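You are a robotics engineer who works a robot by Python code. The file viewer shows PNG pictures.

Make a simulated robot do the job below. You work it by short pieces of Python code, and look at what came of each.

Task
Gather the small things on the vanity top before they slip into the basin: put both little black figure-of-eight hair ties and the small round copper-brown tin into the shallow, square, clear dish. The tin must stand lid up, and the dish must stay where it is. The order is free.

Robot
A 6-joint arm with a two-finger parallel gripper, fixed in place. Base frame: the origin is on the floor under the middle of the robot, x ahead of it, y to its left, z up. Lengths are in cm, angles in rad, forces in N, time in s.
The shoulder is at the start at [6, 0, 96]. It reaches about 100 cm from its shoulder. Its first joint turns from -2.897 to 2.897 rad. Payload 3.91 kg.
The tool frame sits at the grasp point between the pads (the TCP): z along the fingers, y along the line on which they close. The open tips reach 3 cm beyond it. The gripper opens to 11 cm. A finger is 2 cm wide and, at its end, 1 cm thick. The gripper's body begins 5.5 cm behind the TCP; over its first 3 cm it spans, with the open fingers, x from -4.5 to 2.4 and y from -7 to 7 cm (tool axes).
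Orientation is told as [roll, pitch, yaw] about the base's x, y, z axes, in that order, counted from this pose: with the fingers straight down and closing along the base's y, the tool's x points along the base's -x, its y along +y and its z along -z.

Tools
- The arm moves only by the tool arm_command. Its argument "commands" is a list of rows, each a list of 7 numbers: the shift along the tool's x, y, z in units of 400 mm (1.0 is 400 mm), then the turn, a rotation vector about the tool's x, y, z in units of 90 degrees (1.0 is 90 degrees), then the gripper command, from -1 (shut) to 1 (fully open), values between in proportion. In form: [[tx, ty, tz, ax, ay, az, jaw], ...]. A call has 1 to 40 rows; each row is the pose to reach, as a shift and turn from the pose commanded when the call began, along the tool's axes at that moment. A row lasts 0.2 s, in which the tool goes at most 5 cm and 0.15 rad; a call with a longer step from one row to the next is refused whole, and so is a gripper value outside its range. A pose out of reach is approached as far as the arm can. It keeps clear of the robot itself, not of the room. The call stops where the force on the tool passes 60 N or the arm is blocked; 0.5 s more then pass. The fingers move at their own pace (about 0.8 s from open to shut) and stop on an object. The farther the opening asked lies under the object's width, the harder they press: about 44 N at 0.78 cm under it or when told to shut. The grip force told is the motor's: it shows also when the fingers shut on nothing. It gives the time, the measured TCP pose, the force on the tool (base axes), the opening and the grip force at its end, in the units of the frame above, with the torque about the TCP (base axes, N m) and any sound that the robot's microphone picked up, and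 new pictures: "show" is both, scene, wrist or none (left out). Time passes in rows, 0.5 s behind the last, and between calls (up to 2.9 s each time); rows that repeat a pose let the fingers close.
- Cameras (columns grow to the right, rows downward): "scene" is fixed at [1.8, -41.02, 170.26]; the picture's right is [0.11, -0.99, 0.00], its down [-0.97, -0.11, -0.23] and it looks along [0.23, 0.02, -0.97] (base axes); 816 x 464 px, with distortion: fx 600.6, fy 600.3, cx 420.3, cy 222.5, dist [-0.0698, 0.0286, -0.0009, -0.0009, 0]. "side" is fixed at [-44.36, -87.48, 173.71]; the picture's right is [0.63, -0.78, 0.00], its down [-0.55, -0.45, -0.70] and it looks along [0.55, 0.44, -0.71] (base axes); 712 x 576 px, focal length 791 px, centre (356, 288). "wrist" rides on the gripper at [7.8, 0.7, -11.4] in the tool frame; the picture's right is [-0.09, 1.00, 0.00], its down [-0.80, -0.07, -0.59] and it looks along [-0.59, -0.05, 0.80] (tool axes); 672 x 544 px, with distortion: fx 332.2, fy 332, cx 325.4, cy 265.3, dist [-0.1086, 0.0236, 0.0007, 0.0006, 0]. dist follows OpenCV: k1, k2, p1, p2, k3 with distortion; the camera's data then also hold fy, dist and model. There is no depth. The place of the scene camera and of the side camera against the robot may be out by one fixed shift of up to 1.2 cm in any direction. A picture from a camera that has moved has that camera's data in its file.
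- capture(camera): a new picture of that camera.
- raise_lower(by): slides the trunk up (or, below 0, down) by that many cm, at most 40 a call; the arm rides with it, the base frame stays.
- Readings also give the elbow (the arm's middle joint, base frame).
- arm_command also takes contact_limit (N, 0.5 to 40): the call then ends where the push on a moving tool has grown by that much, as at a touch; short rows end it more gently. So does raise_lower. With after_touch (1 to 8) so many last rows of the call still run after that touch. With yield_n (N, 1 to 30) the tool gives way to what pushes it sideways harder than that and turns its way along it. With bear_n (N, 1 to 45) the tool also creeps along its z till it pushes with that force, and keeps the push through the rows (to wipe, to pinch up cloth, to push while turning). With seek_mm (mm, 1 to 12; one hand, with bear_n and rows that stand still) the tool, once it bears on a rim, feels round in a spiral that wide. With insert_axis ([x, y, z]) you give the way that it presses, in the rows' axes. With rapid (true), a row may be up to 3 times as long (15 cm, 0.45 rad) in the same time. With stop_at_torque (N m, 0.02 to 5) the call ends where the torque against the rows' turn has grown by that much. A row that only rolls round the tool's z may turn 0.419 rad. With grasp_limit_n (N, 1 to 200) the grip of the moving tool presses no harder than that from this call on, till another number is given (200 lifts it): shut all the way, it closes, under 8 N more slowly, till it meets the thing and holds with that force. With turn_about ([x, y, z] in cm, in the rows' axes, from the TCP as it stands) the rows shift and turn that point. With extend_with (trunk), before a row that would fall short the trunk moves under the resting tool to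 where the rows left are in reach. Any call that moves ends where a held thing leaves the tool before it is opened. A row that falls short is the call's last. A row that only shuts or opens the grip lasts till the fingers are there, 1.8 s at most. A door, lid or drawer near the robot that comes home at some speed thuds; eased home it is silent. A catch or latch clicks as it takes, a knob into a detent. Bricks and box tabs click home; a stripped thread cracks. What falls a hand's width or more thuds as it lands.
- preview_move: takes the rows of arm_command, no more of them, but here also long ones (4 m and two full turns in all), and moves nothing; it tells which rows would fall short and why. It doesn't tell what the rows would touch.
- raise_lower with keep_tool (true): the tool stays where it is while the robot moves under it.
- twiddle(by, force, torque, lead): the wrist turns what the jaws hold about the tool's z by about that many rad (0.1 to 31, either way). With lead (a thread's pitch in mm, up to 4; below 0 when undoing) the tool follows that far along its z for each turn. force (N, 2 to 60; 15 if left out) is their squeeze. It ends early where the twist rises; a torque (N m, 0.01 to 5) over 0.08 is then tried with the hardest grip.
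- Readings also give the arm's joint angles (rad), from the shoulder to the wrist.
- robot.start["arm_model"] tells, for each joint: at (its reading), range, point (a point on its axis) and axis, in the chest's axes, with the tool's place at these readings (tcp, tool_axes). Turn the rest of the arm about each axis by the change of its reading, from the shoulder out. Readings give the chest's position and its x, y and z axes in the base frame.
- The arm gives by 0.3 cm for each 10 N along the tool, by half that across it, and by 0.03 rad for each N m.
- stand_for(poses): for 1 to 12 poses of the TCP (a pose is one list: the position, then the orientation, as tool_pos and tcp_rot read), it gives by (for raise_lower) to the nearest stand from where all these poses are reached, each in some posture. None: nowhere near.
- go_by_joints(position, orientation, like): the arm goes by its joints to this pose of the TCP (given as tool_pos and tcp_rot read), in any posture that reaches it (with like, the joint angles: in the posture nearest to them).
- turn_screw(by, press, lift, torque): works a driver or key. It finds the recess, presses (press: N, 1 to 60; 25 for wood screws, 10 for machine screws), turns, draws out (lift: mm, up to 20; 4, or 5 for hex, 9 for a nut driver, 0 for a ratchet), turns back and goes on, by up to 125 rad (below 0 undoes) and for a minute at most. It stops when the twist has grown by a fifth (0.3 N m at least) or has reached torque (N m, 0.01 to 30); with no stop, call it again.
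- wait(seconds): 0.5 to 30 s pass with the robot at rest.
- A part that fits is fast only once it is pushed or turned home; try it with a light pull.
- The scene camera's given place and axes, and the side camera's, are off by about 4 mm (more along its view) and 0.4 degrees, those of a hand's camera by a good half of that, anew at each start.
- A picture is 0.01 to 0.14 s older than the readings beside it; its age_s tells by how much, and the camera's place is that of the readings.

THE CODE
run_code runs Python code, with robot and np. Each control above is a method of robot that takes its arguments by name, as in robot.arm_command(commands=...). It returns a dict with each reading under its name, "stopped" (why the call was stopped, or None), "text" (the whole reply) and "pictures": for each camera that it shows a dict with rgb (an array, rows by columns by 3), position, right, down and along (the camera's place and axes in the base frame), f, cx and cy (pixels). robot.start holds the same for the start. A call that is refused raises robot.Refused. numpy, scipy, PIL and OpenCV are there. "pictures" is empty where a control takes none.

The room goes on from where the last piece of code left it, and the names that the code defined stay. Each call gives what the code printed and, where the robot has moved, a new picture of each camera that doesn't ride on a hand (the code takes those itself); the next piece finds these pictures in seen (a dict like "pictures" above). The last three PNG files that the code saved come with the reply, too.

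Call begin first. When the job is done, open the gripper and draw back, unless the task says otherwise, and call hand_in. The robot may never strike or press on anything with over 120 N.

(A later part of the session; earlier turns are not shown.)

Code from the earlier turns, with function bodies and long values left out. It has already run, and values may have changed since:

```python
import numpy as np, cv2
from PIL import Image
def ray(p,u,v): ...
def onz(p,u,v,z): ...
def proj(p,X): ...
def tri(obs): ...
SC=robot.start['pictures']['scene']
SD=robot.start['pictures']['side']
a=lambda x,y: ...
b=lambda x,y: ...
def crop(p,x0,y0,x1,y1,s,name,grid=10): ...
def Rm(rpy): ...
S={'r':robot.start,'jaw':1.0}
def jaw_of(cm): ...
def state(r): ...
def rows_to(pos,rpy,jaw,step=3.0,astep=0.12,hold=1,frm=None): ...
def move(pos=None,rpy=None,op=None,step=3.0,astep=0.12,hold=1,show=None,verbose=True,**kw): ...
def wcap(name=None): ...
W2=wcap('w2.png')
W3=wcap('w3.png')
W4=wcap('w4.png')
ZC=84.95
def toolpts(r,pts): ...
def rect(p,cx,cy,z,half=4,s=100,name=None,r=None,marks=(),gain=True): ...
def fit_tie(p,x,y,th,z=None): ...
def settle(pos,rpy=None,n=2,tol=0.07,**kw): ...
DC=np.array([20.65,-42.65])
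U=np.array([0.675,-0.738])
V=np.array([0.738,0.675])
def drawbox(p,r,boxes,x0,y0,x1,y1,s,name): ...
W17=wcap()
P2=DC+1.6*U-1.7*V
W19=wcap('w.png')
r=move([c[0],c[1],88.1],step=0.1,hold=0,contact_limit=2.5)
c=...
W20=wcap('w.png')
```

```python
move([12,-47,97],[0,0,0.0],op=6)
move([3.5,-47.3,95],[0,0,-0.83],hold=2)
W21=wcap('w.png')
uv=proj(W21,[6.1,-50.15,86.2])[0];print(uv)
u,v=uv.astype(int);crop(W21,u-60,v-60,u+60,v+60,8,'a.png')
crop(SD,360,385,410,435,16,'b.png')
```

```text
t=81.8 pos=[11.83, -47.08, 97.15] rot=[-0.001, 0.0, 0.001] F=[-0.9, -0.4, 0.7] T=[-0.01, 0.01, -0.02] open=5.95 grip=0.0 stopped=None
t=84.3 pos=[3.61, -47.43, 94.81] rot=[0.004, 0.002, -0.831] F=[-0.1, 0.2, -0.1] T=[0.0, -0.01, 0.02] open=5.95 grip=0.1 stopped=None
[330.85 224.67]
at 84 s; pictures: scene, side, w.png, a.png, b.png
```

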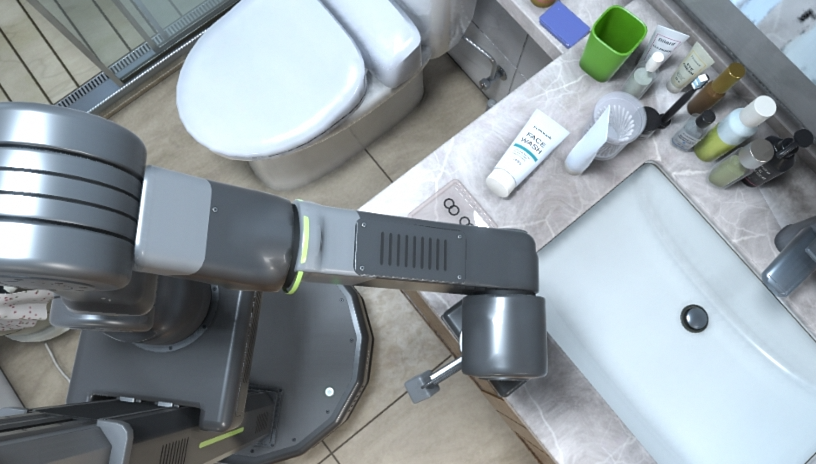

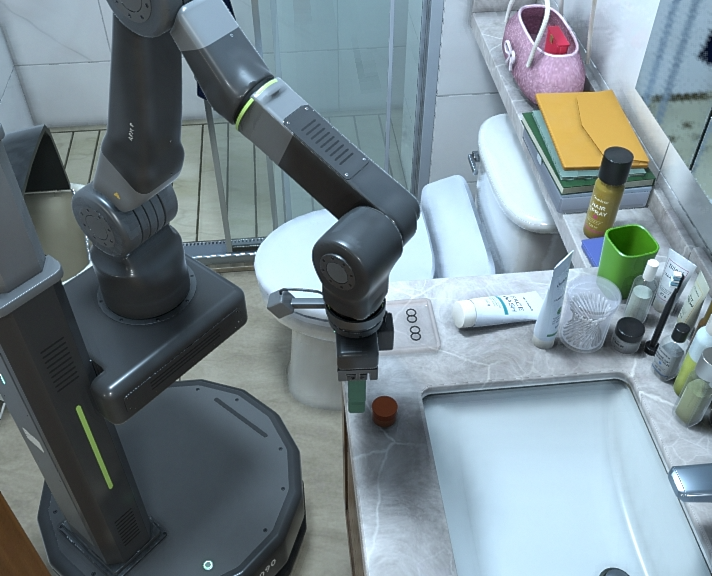

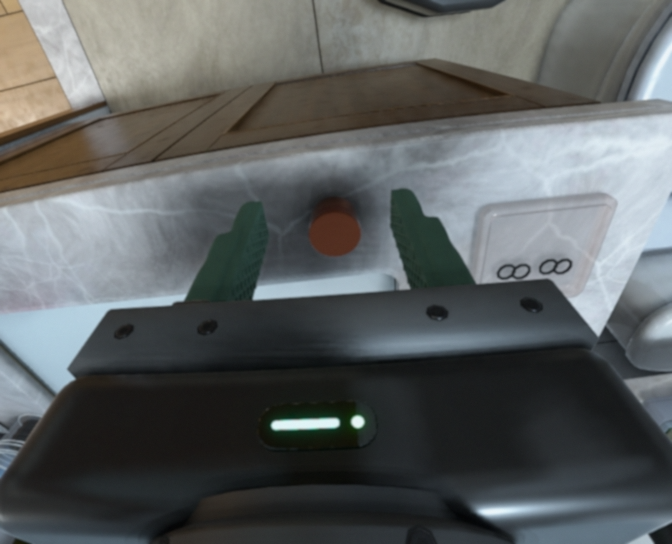

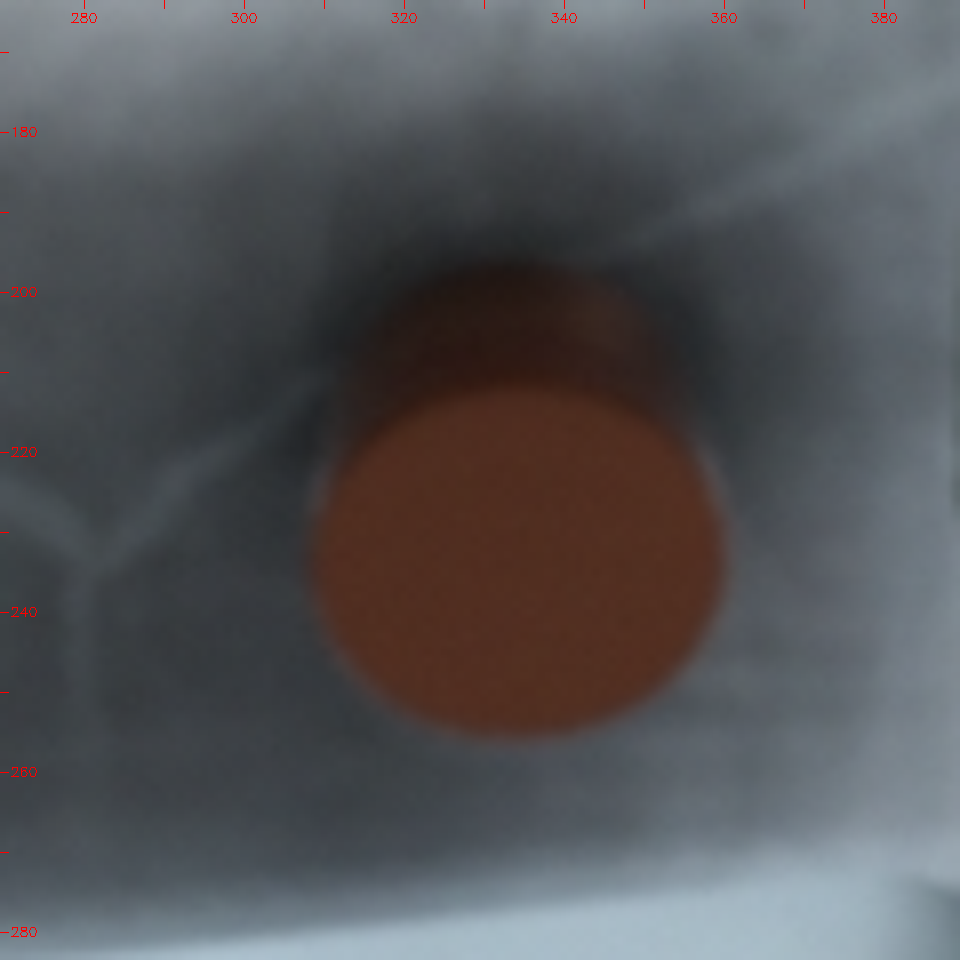

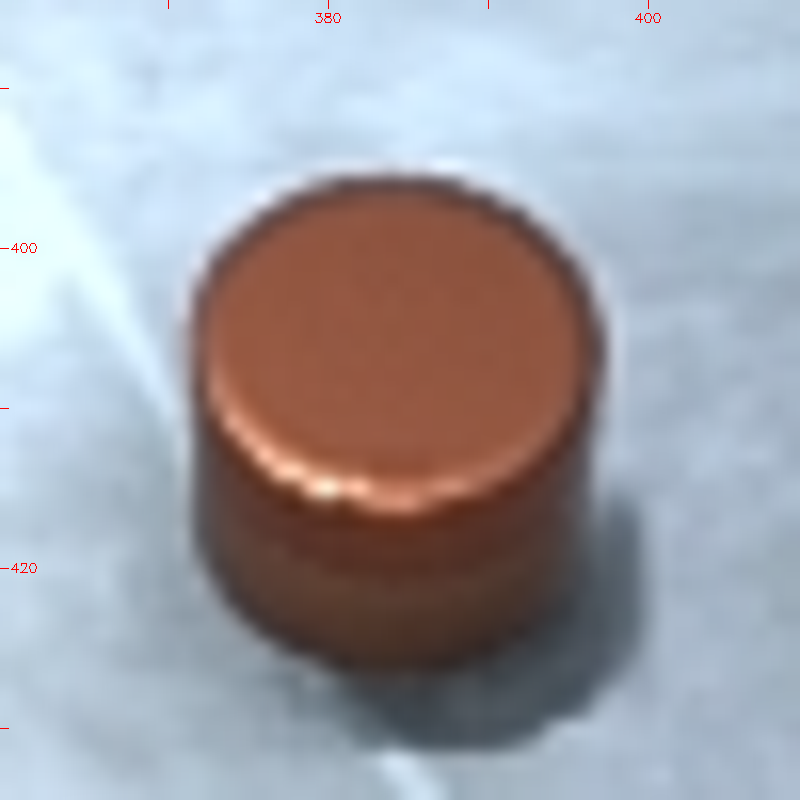

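```python
X,e=tri([(W21,334.3,233.7),(W2,274.5,56),(W3,255,64),(W4,247.5,65)]);print(X,e)
print(onz(W21,334.3,233.7,87.25),onz(W4,247.5,65,87.25))
r=settle([6.2,-50.15,91.6],op=5.5,step=1.2,hold=2)
W22=wcap('w.png')
rect(W22,6.2,-50.15,87.25,half=5,s=80,name='a.png',r=S['r']);
```

```text
[  6.08 -50.02  87.67] [0.13816854614918408, 0.12885753283628062, 0.09101129924414636, 0.09558511846743176]
[  6.33 -50.1   87.25] [  6.02 -50.14  87.25]
t=85.8 pos=[6.33, -50.21, 91.56] rot=[0.001, -0.004, -0.831] F=[-0.8, -0.2, 0.3] T=[-0.03, 0.01, 0.02] open=5.49 grip=0.0 stopped=None
t=86.5 pos=[6.22, -50.13, 91.47] rot=[0.001, -0.004, -0.831] F=[-0.7, 0.2, 0.2] T=[-0.01, 0.03, 0.01] open=5.49 grip=0.1 stopped=None
at 87 s; pictures: scene, side, w.png, a.png
```

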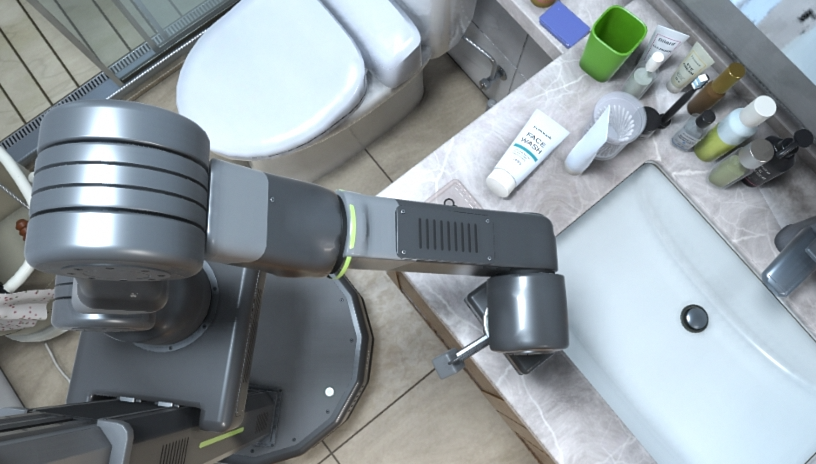

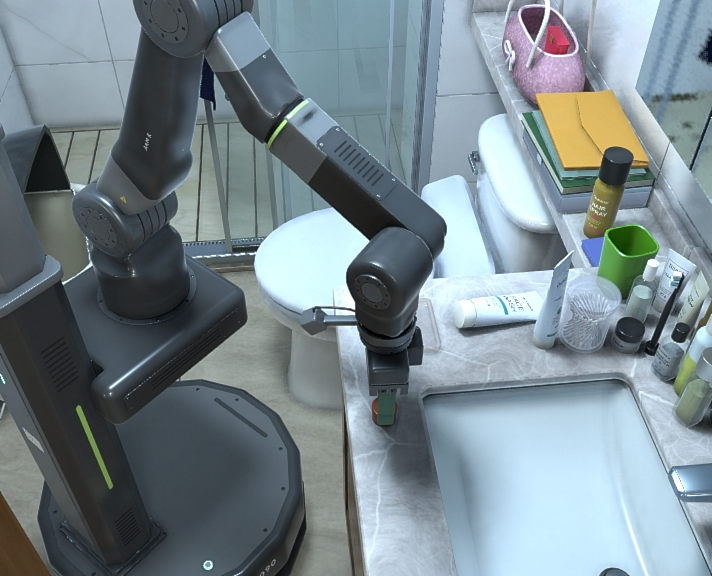

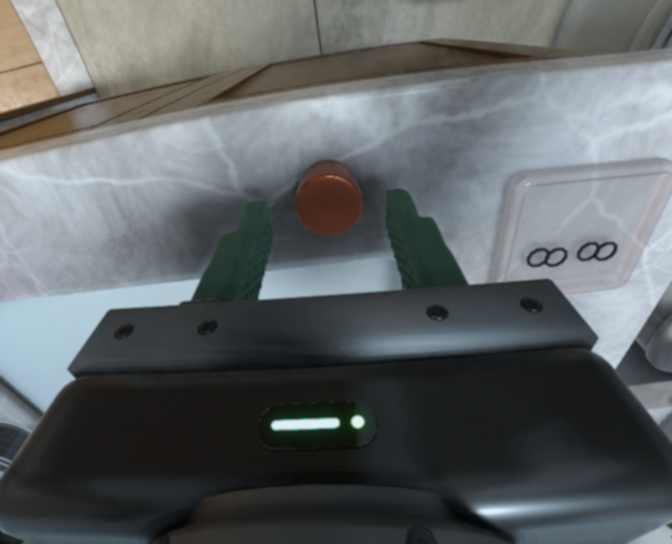

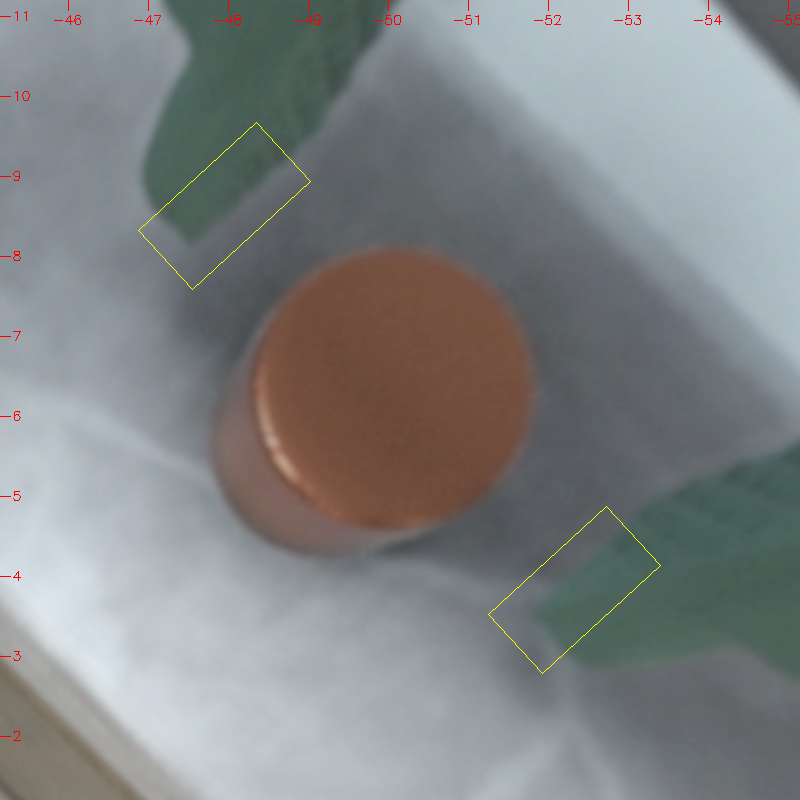

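```python
c=S['cmd'][0].copy()
r=move([c[0]+.04,c[1]+.04,88.55],step=0.5,hold=1,contact_limit=4)
r=move(op=0,hold=7,grasp_limit_n=12)
zg=r['tool_pos'][2]
W23=wcap('a.png')
if 3.0<r['opening']<3.9:
    c=S['cmd'][0].copy()
    move(c+[0,0,1],step=0.35,hold=0)
    move(c+[0,0,4.5],step=1,hold=1)
W24=wcap('w.png')
```

```text
t=88.4 pos=[6.21, -50.02, 88.38] rot=[0.001, -0.004, -0.831] F=[0.0, -0.2, -0.1] T=[-0.02, -0.02, 0.02] open=5.49 grip=0.0 stopped=None
t=91.7 pos=[6.04, -50.1, 88.47] rot=[0.002, -0.007, -0.83] F=[-1.0, -0.2, 0.4] T=[0.02, -0.03, -0.03] open=3.44 grip=12.5 stopped=None
t=92.6 pos=[6.21, -49.99, 89.45] rot=[0.0, -0.007, -0.83] F=[-0.3, -0.4, -0.6] T=[-0.01, -0.01, -0.03] open=3.44 grip=12.8 stopped=None
t=93.8 pos=[6.14, -49.95, 93.08] rot=[0.0, -0.007, -0.83] F=[0.2, 0.8, -0.8] T=[0.0, 0.01, 0.03] open=3.44 grip=12.3 stopped=None
at 94 s; pictures: scene, side, a.png, w.png
```

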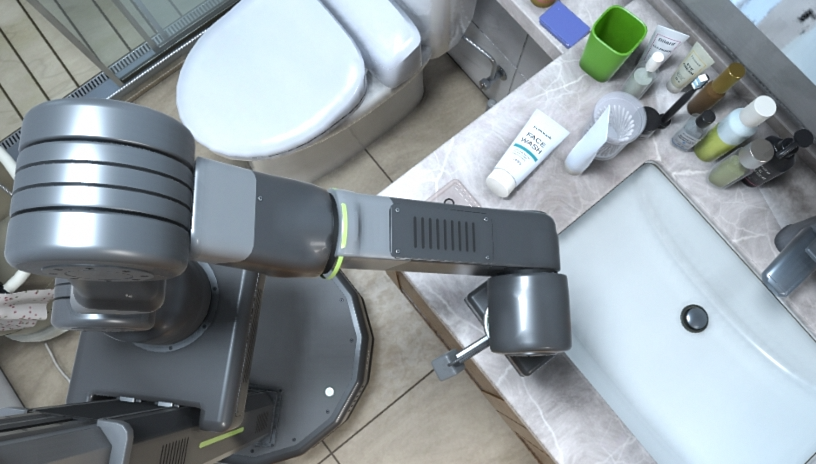

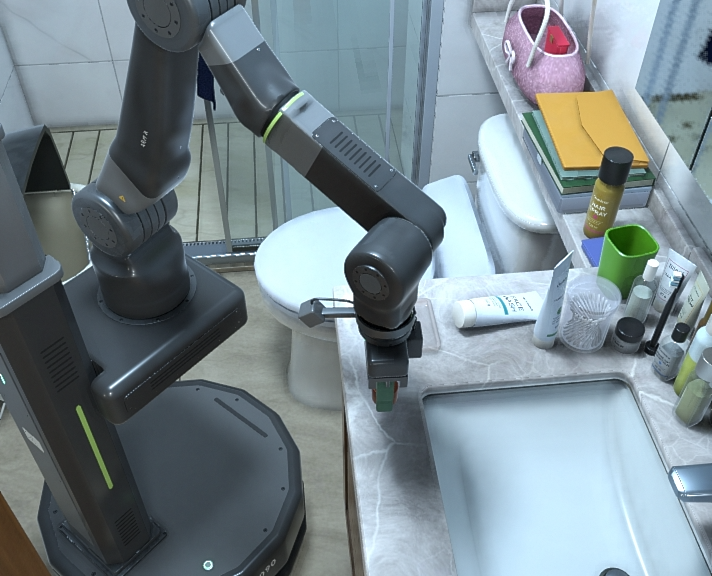

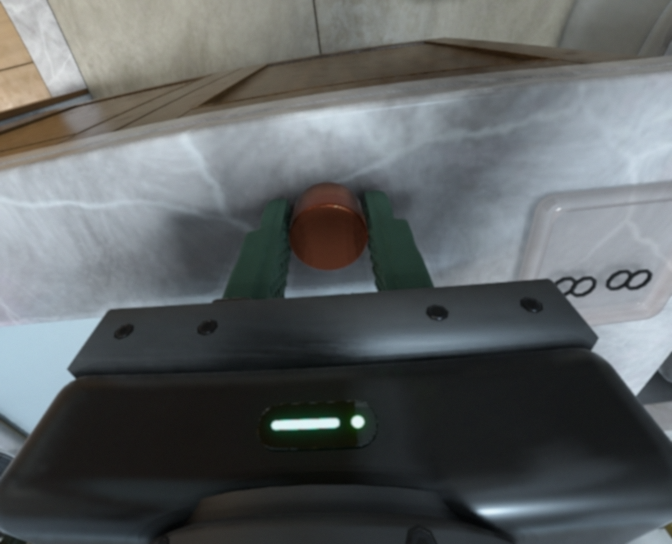

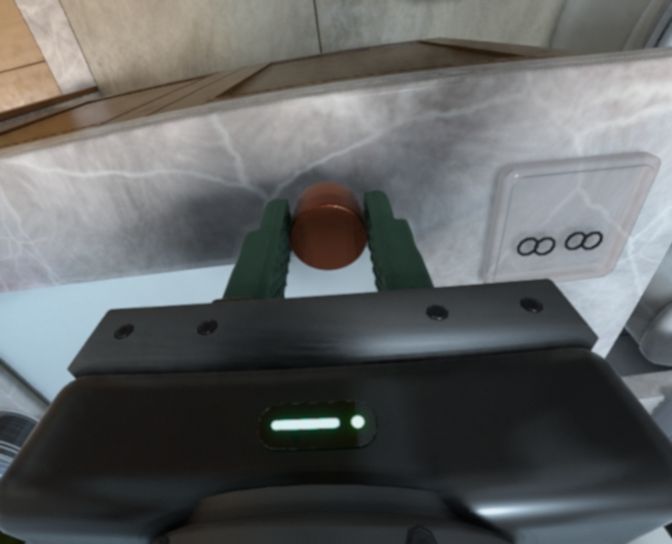

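```python
PT=DC-1.65*U
move([*PT,93.1],step=1.6,hold=1)
r=settle([*PT,90.4],step=0.8,hold=2)
W25=wcap('w.png')
circ=[np.array(r['tool_pos'][:2])+1.75*np.array([np.cos(t),np.sin(t)]) for t in np.linspace(0,6.28,17)]
rect(W25,20.5,-43,ZC+.65,half=8,s=50,name='a.png',r=S['r'],marks=circ);
rect(W20,20.5,-43,ZC+.65,half=8,s=50,name='b.png',r=S['r'],marks=circ);
```

```text
t=96.4 pos=[19.61, -41.42, 92.94] rot=[0.0, -0.005, -0.83] F=[-0.2, 0.1, -0.7] T=[0.01, 0.01, -0.02] open=3.44 grip=12.6 stopped=None
t=97.6 pos=[19.4, -41.22, 90.36] rot=[0.0, -0.005, -0.83] F=[-0.2, -0.3, -1.0] T=[-0.01, 0.01, -0.02] open=3.44 grip=12.4 stopped=None
t=98.3 pos=[19.7, -41.65, 90.43] rot=[0.002, -0.006, -0.83] F=[-0.1, -0.7, 0.0] T=[-0.03, 0.04, 0.01] open=3.44 grip=12.7 stopped=None
t=99.1 pos=[19.63, -41.44, 90.42] rot=[0.002, -0.006, -0.83] F=[0.2, -0.4, -0.4] T=[-0.01, -0.02, -0.01] open=3.44 grip=12.4 stopped=None
at 99 s; pictures: scene, side, w.png, a.png, b.png
```

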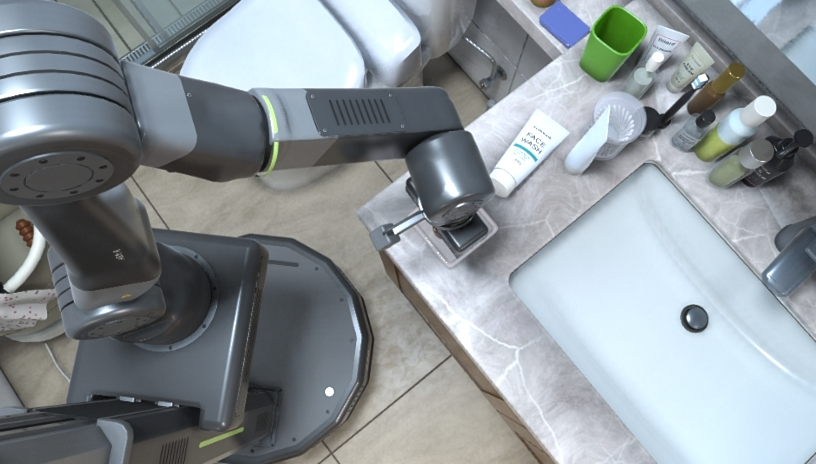

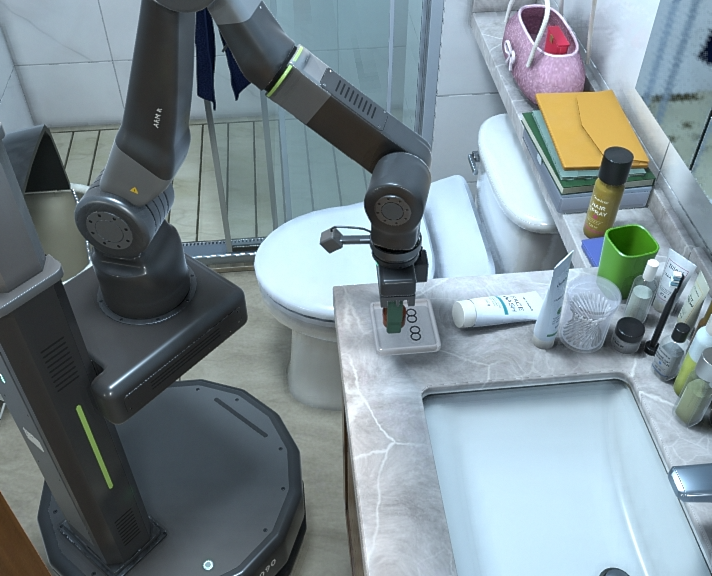

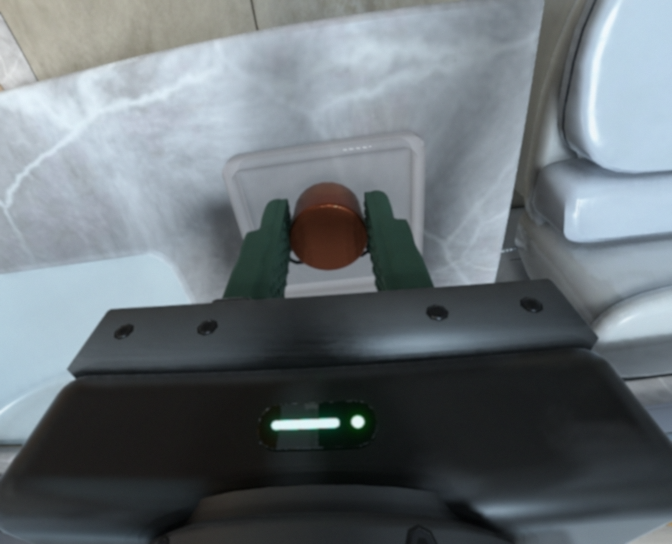

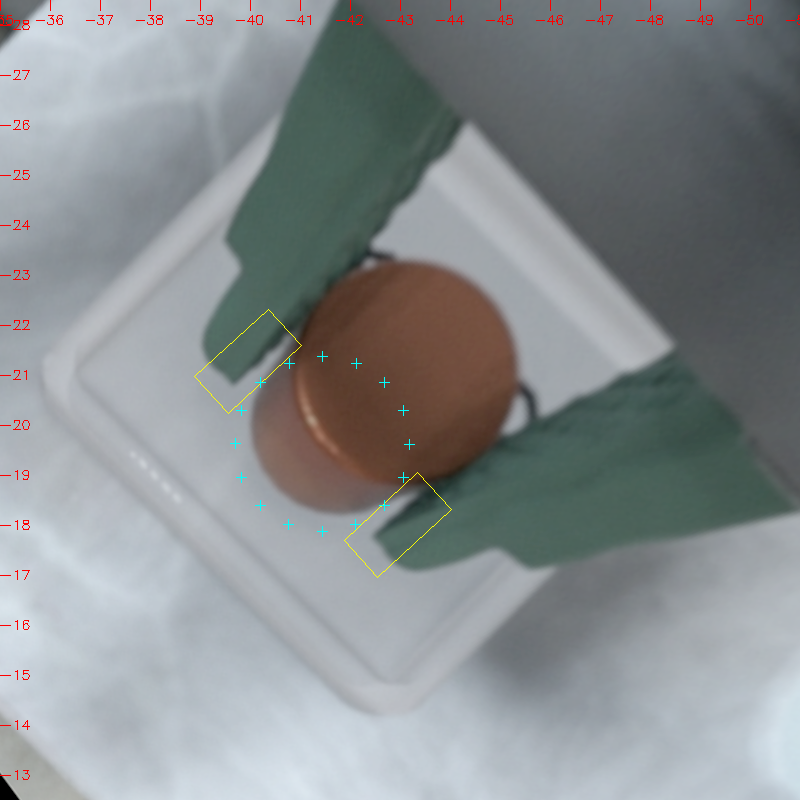

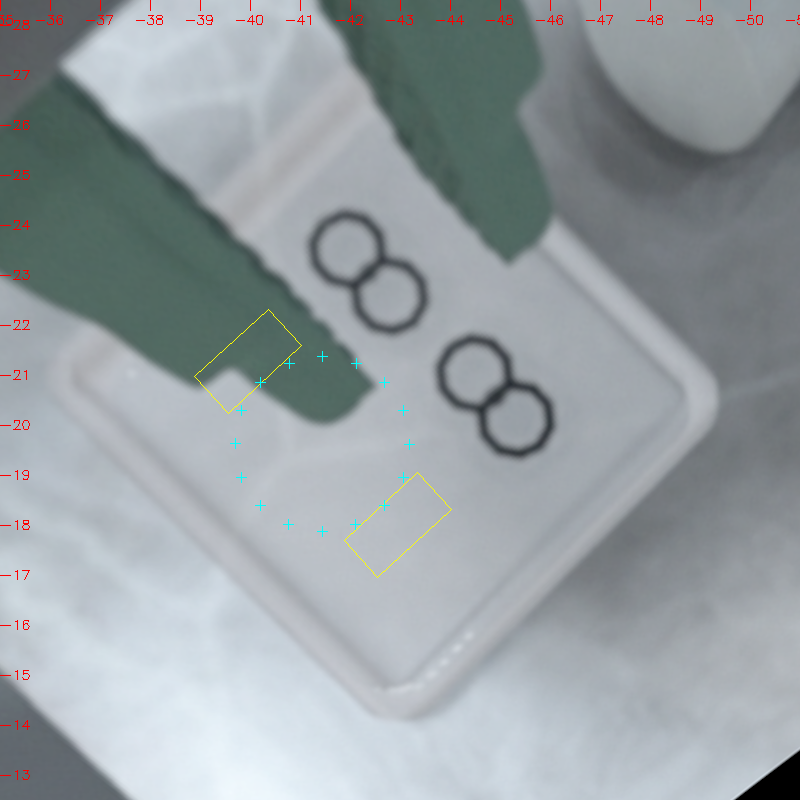

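```python
c=S['cmd'][0].copy()
r=move([c[0],c[1],88.6],step=0.1,hold=0,contact_limit=2.5)
print(zg)
if r['stopped'] and r['tool_pos'][2]<zg+0.8:
    c=S['cmd'][0].copy()
    move(op=4.5,hold=4)
    move(c+[0,0,3],step=0.6,hold=0)
    move(c+[0,0,9],step=2,hold=1)
W26=wcap('w.png')
rect(W26,20.5,-43,ZC+.65,half=8,s=50,name='a.png');
```

```text
t=102.7 pos=[19.46, -41.39, 89.09] rot=[0.003, -0.006, -0.83] F=[-0.4, 0.1, 1.1] T=[0.02, 0.0, 0.02] open=3.44 grip=12.0 stopped=stopped in row 16: the force on the tool changed by as much as was asked; the commanded pose now lies on the row's line, as far along as the tool got
88.47
t=104.4 pos=[19.45, -41.38, 89.08] rot=[0.004, -0.007, -0.831] F=[0.5, 0.0, 0.4] T=[0.01, -0.01, -0.02] open=4.45 grip=0.0 stopped=None
t=105.7 pos=[19.55, -41.44, 91.98] rot=[0.004, -0.007, -0.831] F=[-0.6, -0.3, 0.5] T=[-0.01, 0.0, -0.02] open=4.45 grip=0.1 stopped=None
t=106.7 pos=[19.64, -41.4, 97.99] rot=[0.004, -0.007, -0.831] F=[0.0, -0.8, 0.0] T=[-0.01, -0.02, -0.01] open=4.45 grip=0.1 stopped=None
at 107 s; pictures: scene, side, w.png, a.png
```

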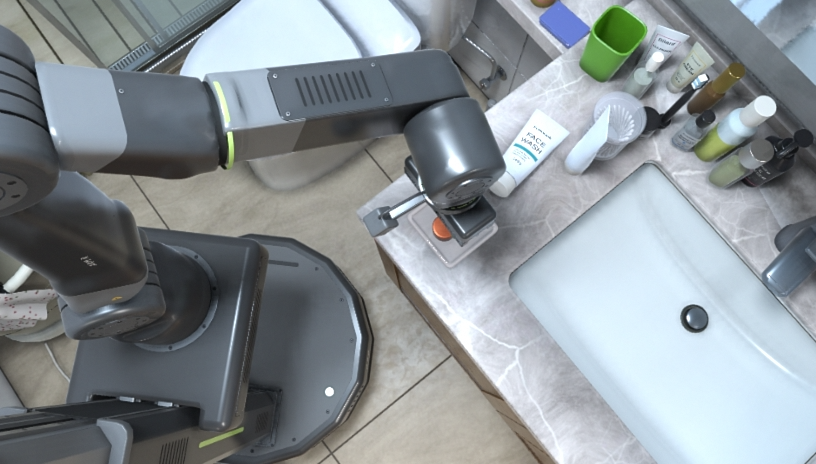

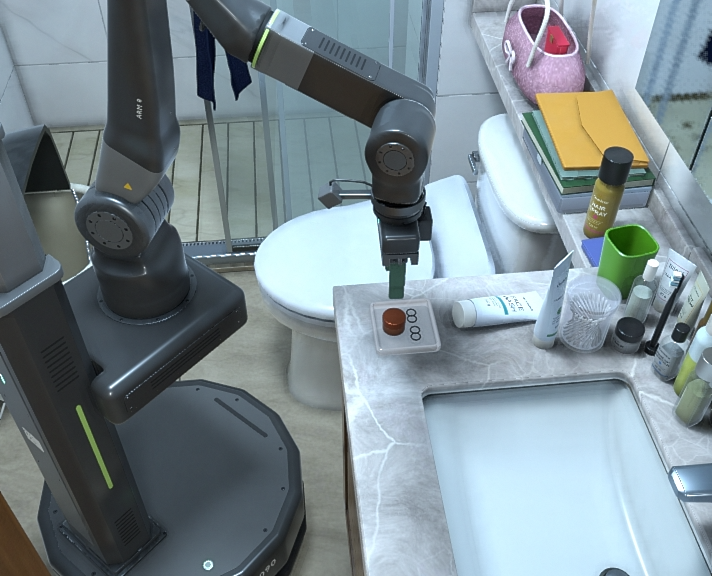

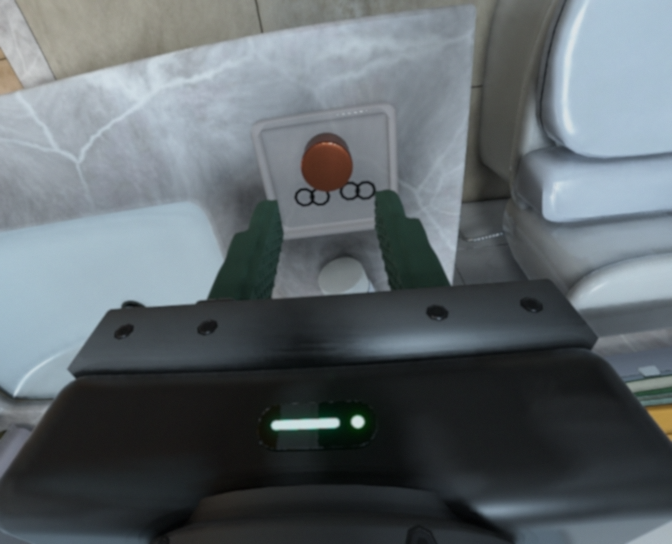

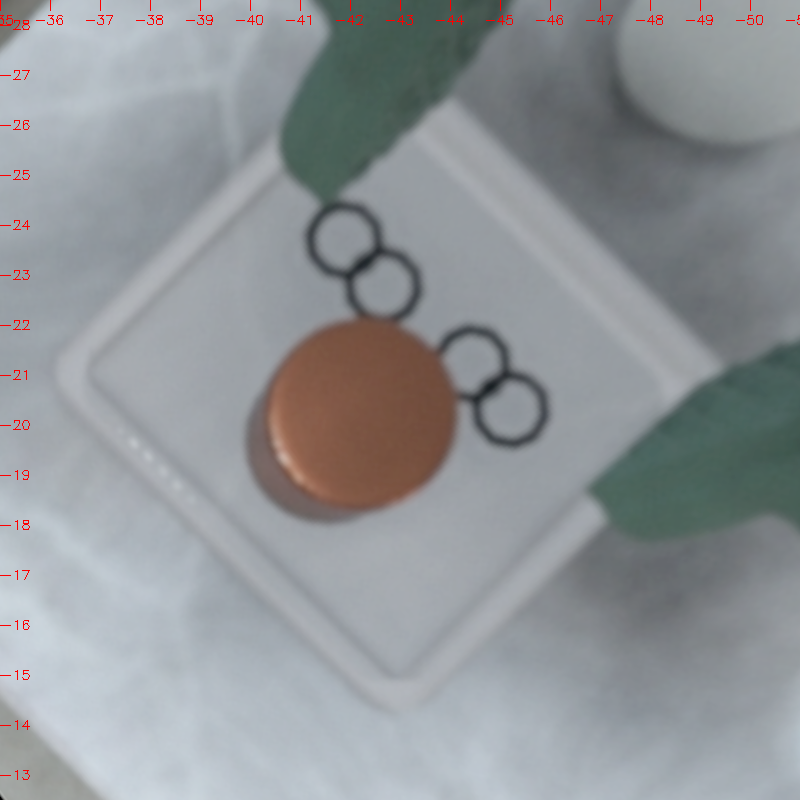

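```python
move([21,-41,108],op=11,step=2.5,hold=0)
move([34.8,-37.2,107.3],[0,0,0],step=2.5,hold=2)
robot.wait(seconds=4)
sc=robot.capture(camera='scene')['pictures']['scene'];sd=robot.capture(camera='side')['pictures']['side']
A=np.hstack([SC['rgb'][0:370,390:816],sc['rgb'][0:370,390:816]])
Image.fromarray(A).resize((A.shape[1]*2,A.shape[0]*2),Image.BICUBIC).save('a.png')
B=np.hstack([SD['rgb'][280:370,355:460],sd['rgb'][280:370,355:460]])
Image.fromarray(B).resize((B.shape[1]*7,B.shape[0]*7),Image.BICUBIC).save('b.png')
D=np.abs(cv2.GaussianBlur(SC['rgb'],(3,3),0).astype(int)-cv2.GaussianBlur(sc['rgb'],(3,3),0)).max(2)
Image.fromarray(np.clip(D*4,0,255).astype('u1')).save('c.png')
```

```text
t=108.2 pos=[21.41, -40.93, 107.84] rot=[0.002, -0.005, -0.83] F=[-0.5, -0.7, -0.3] T=[0.03, 0.0, -0.01] open=10.99 grip=0.1 stopped=None
t=110.8 pos=[34.93, -37.22, 107.16] rot=[0.002, 0.009, 0.002] F=[-0.6, 0.4, 0.0] T=[0.02, -0.01, -0.01] open=10.99 grip=0.1 stopped=None
at 115 s; pictures: scene, side, a.png, b.png, c.png
```

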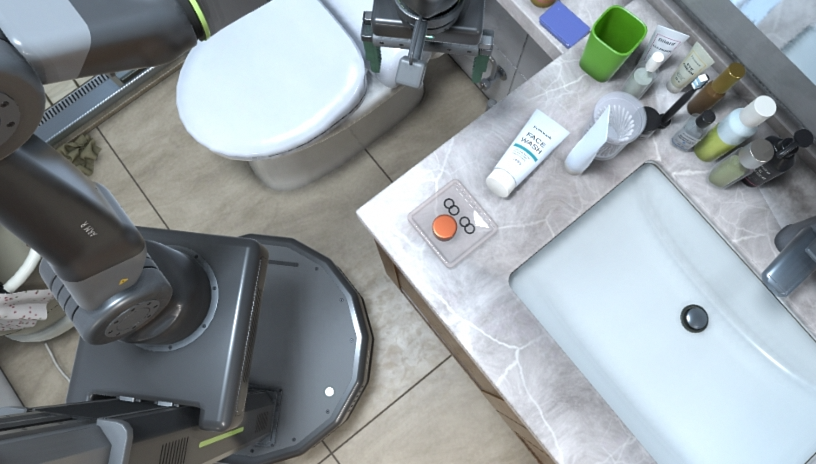

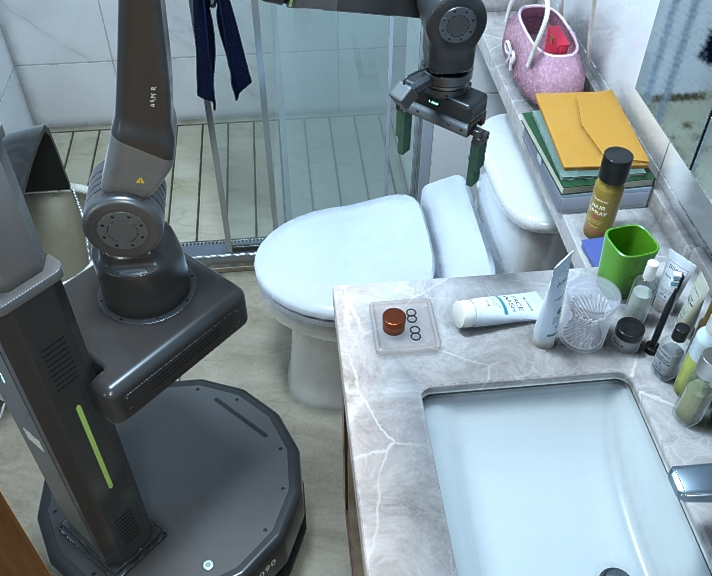

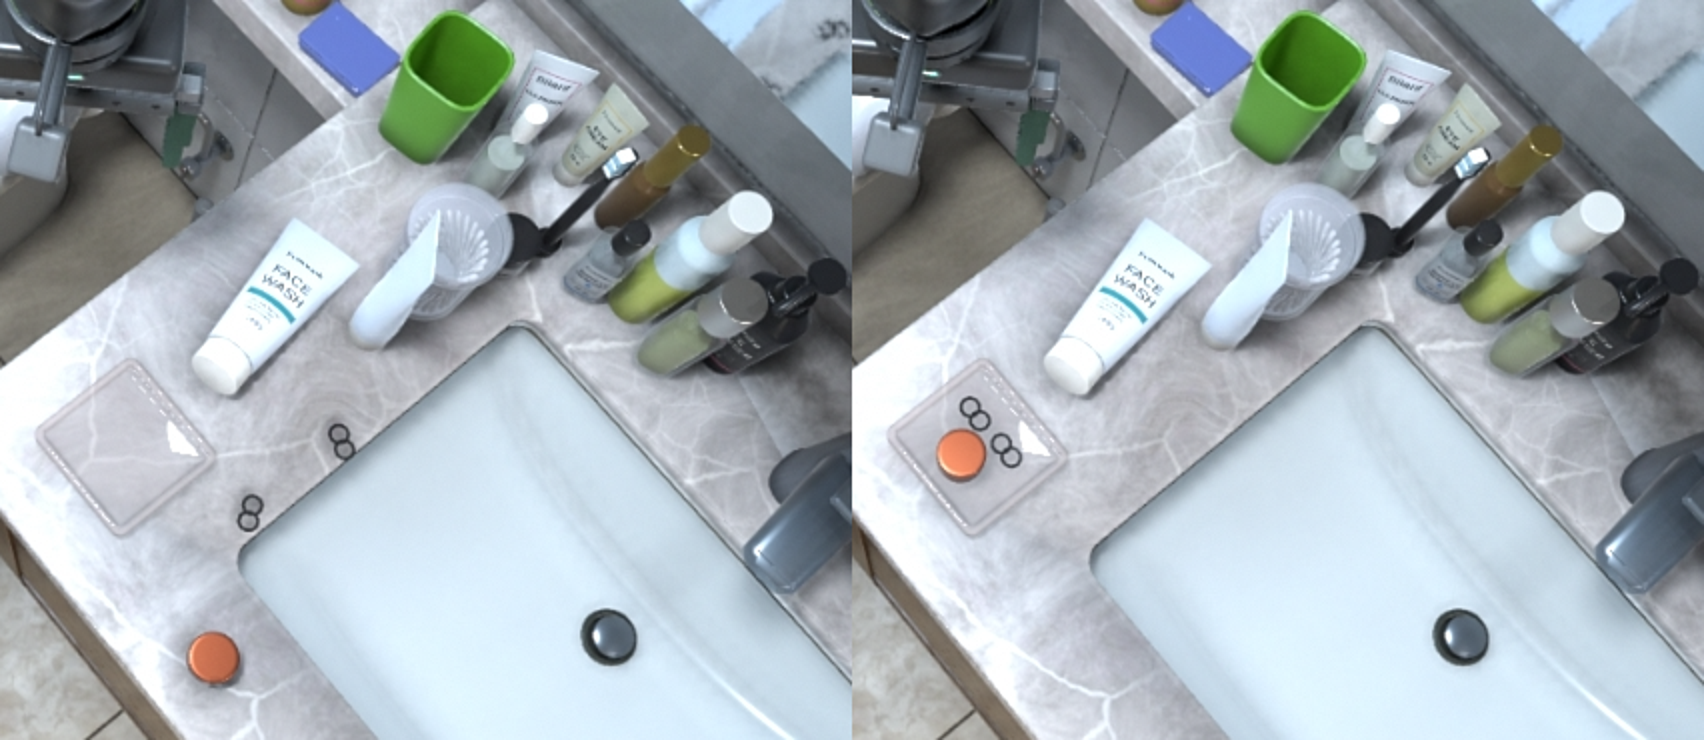

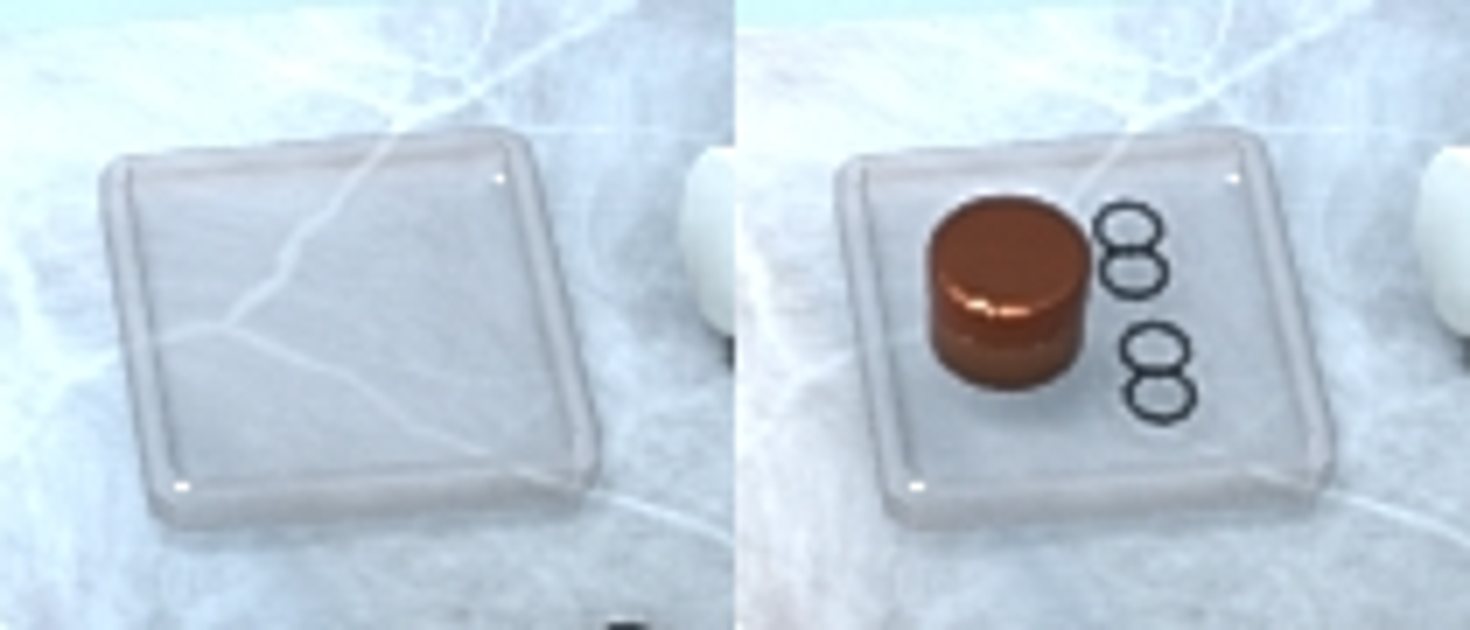

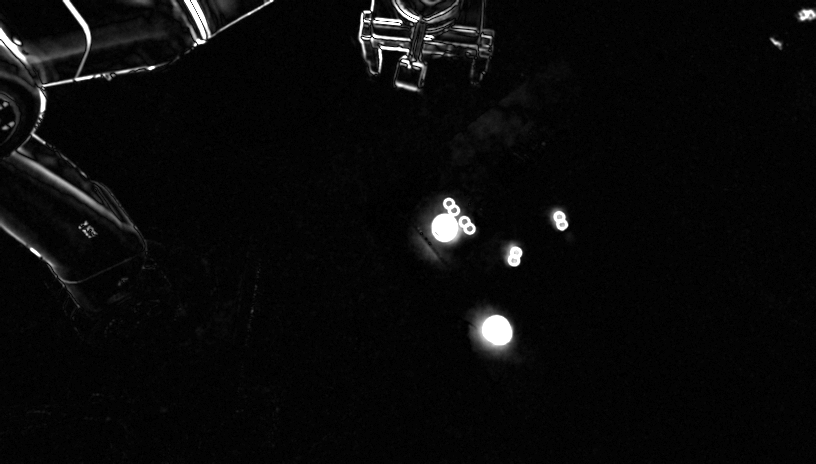

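Request:
hand_in()

```text
Handed in.
```

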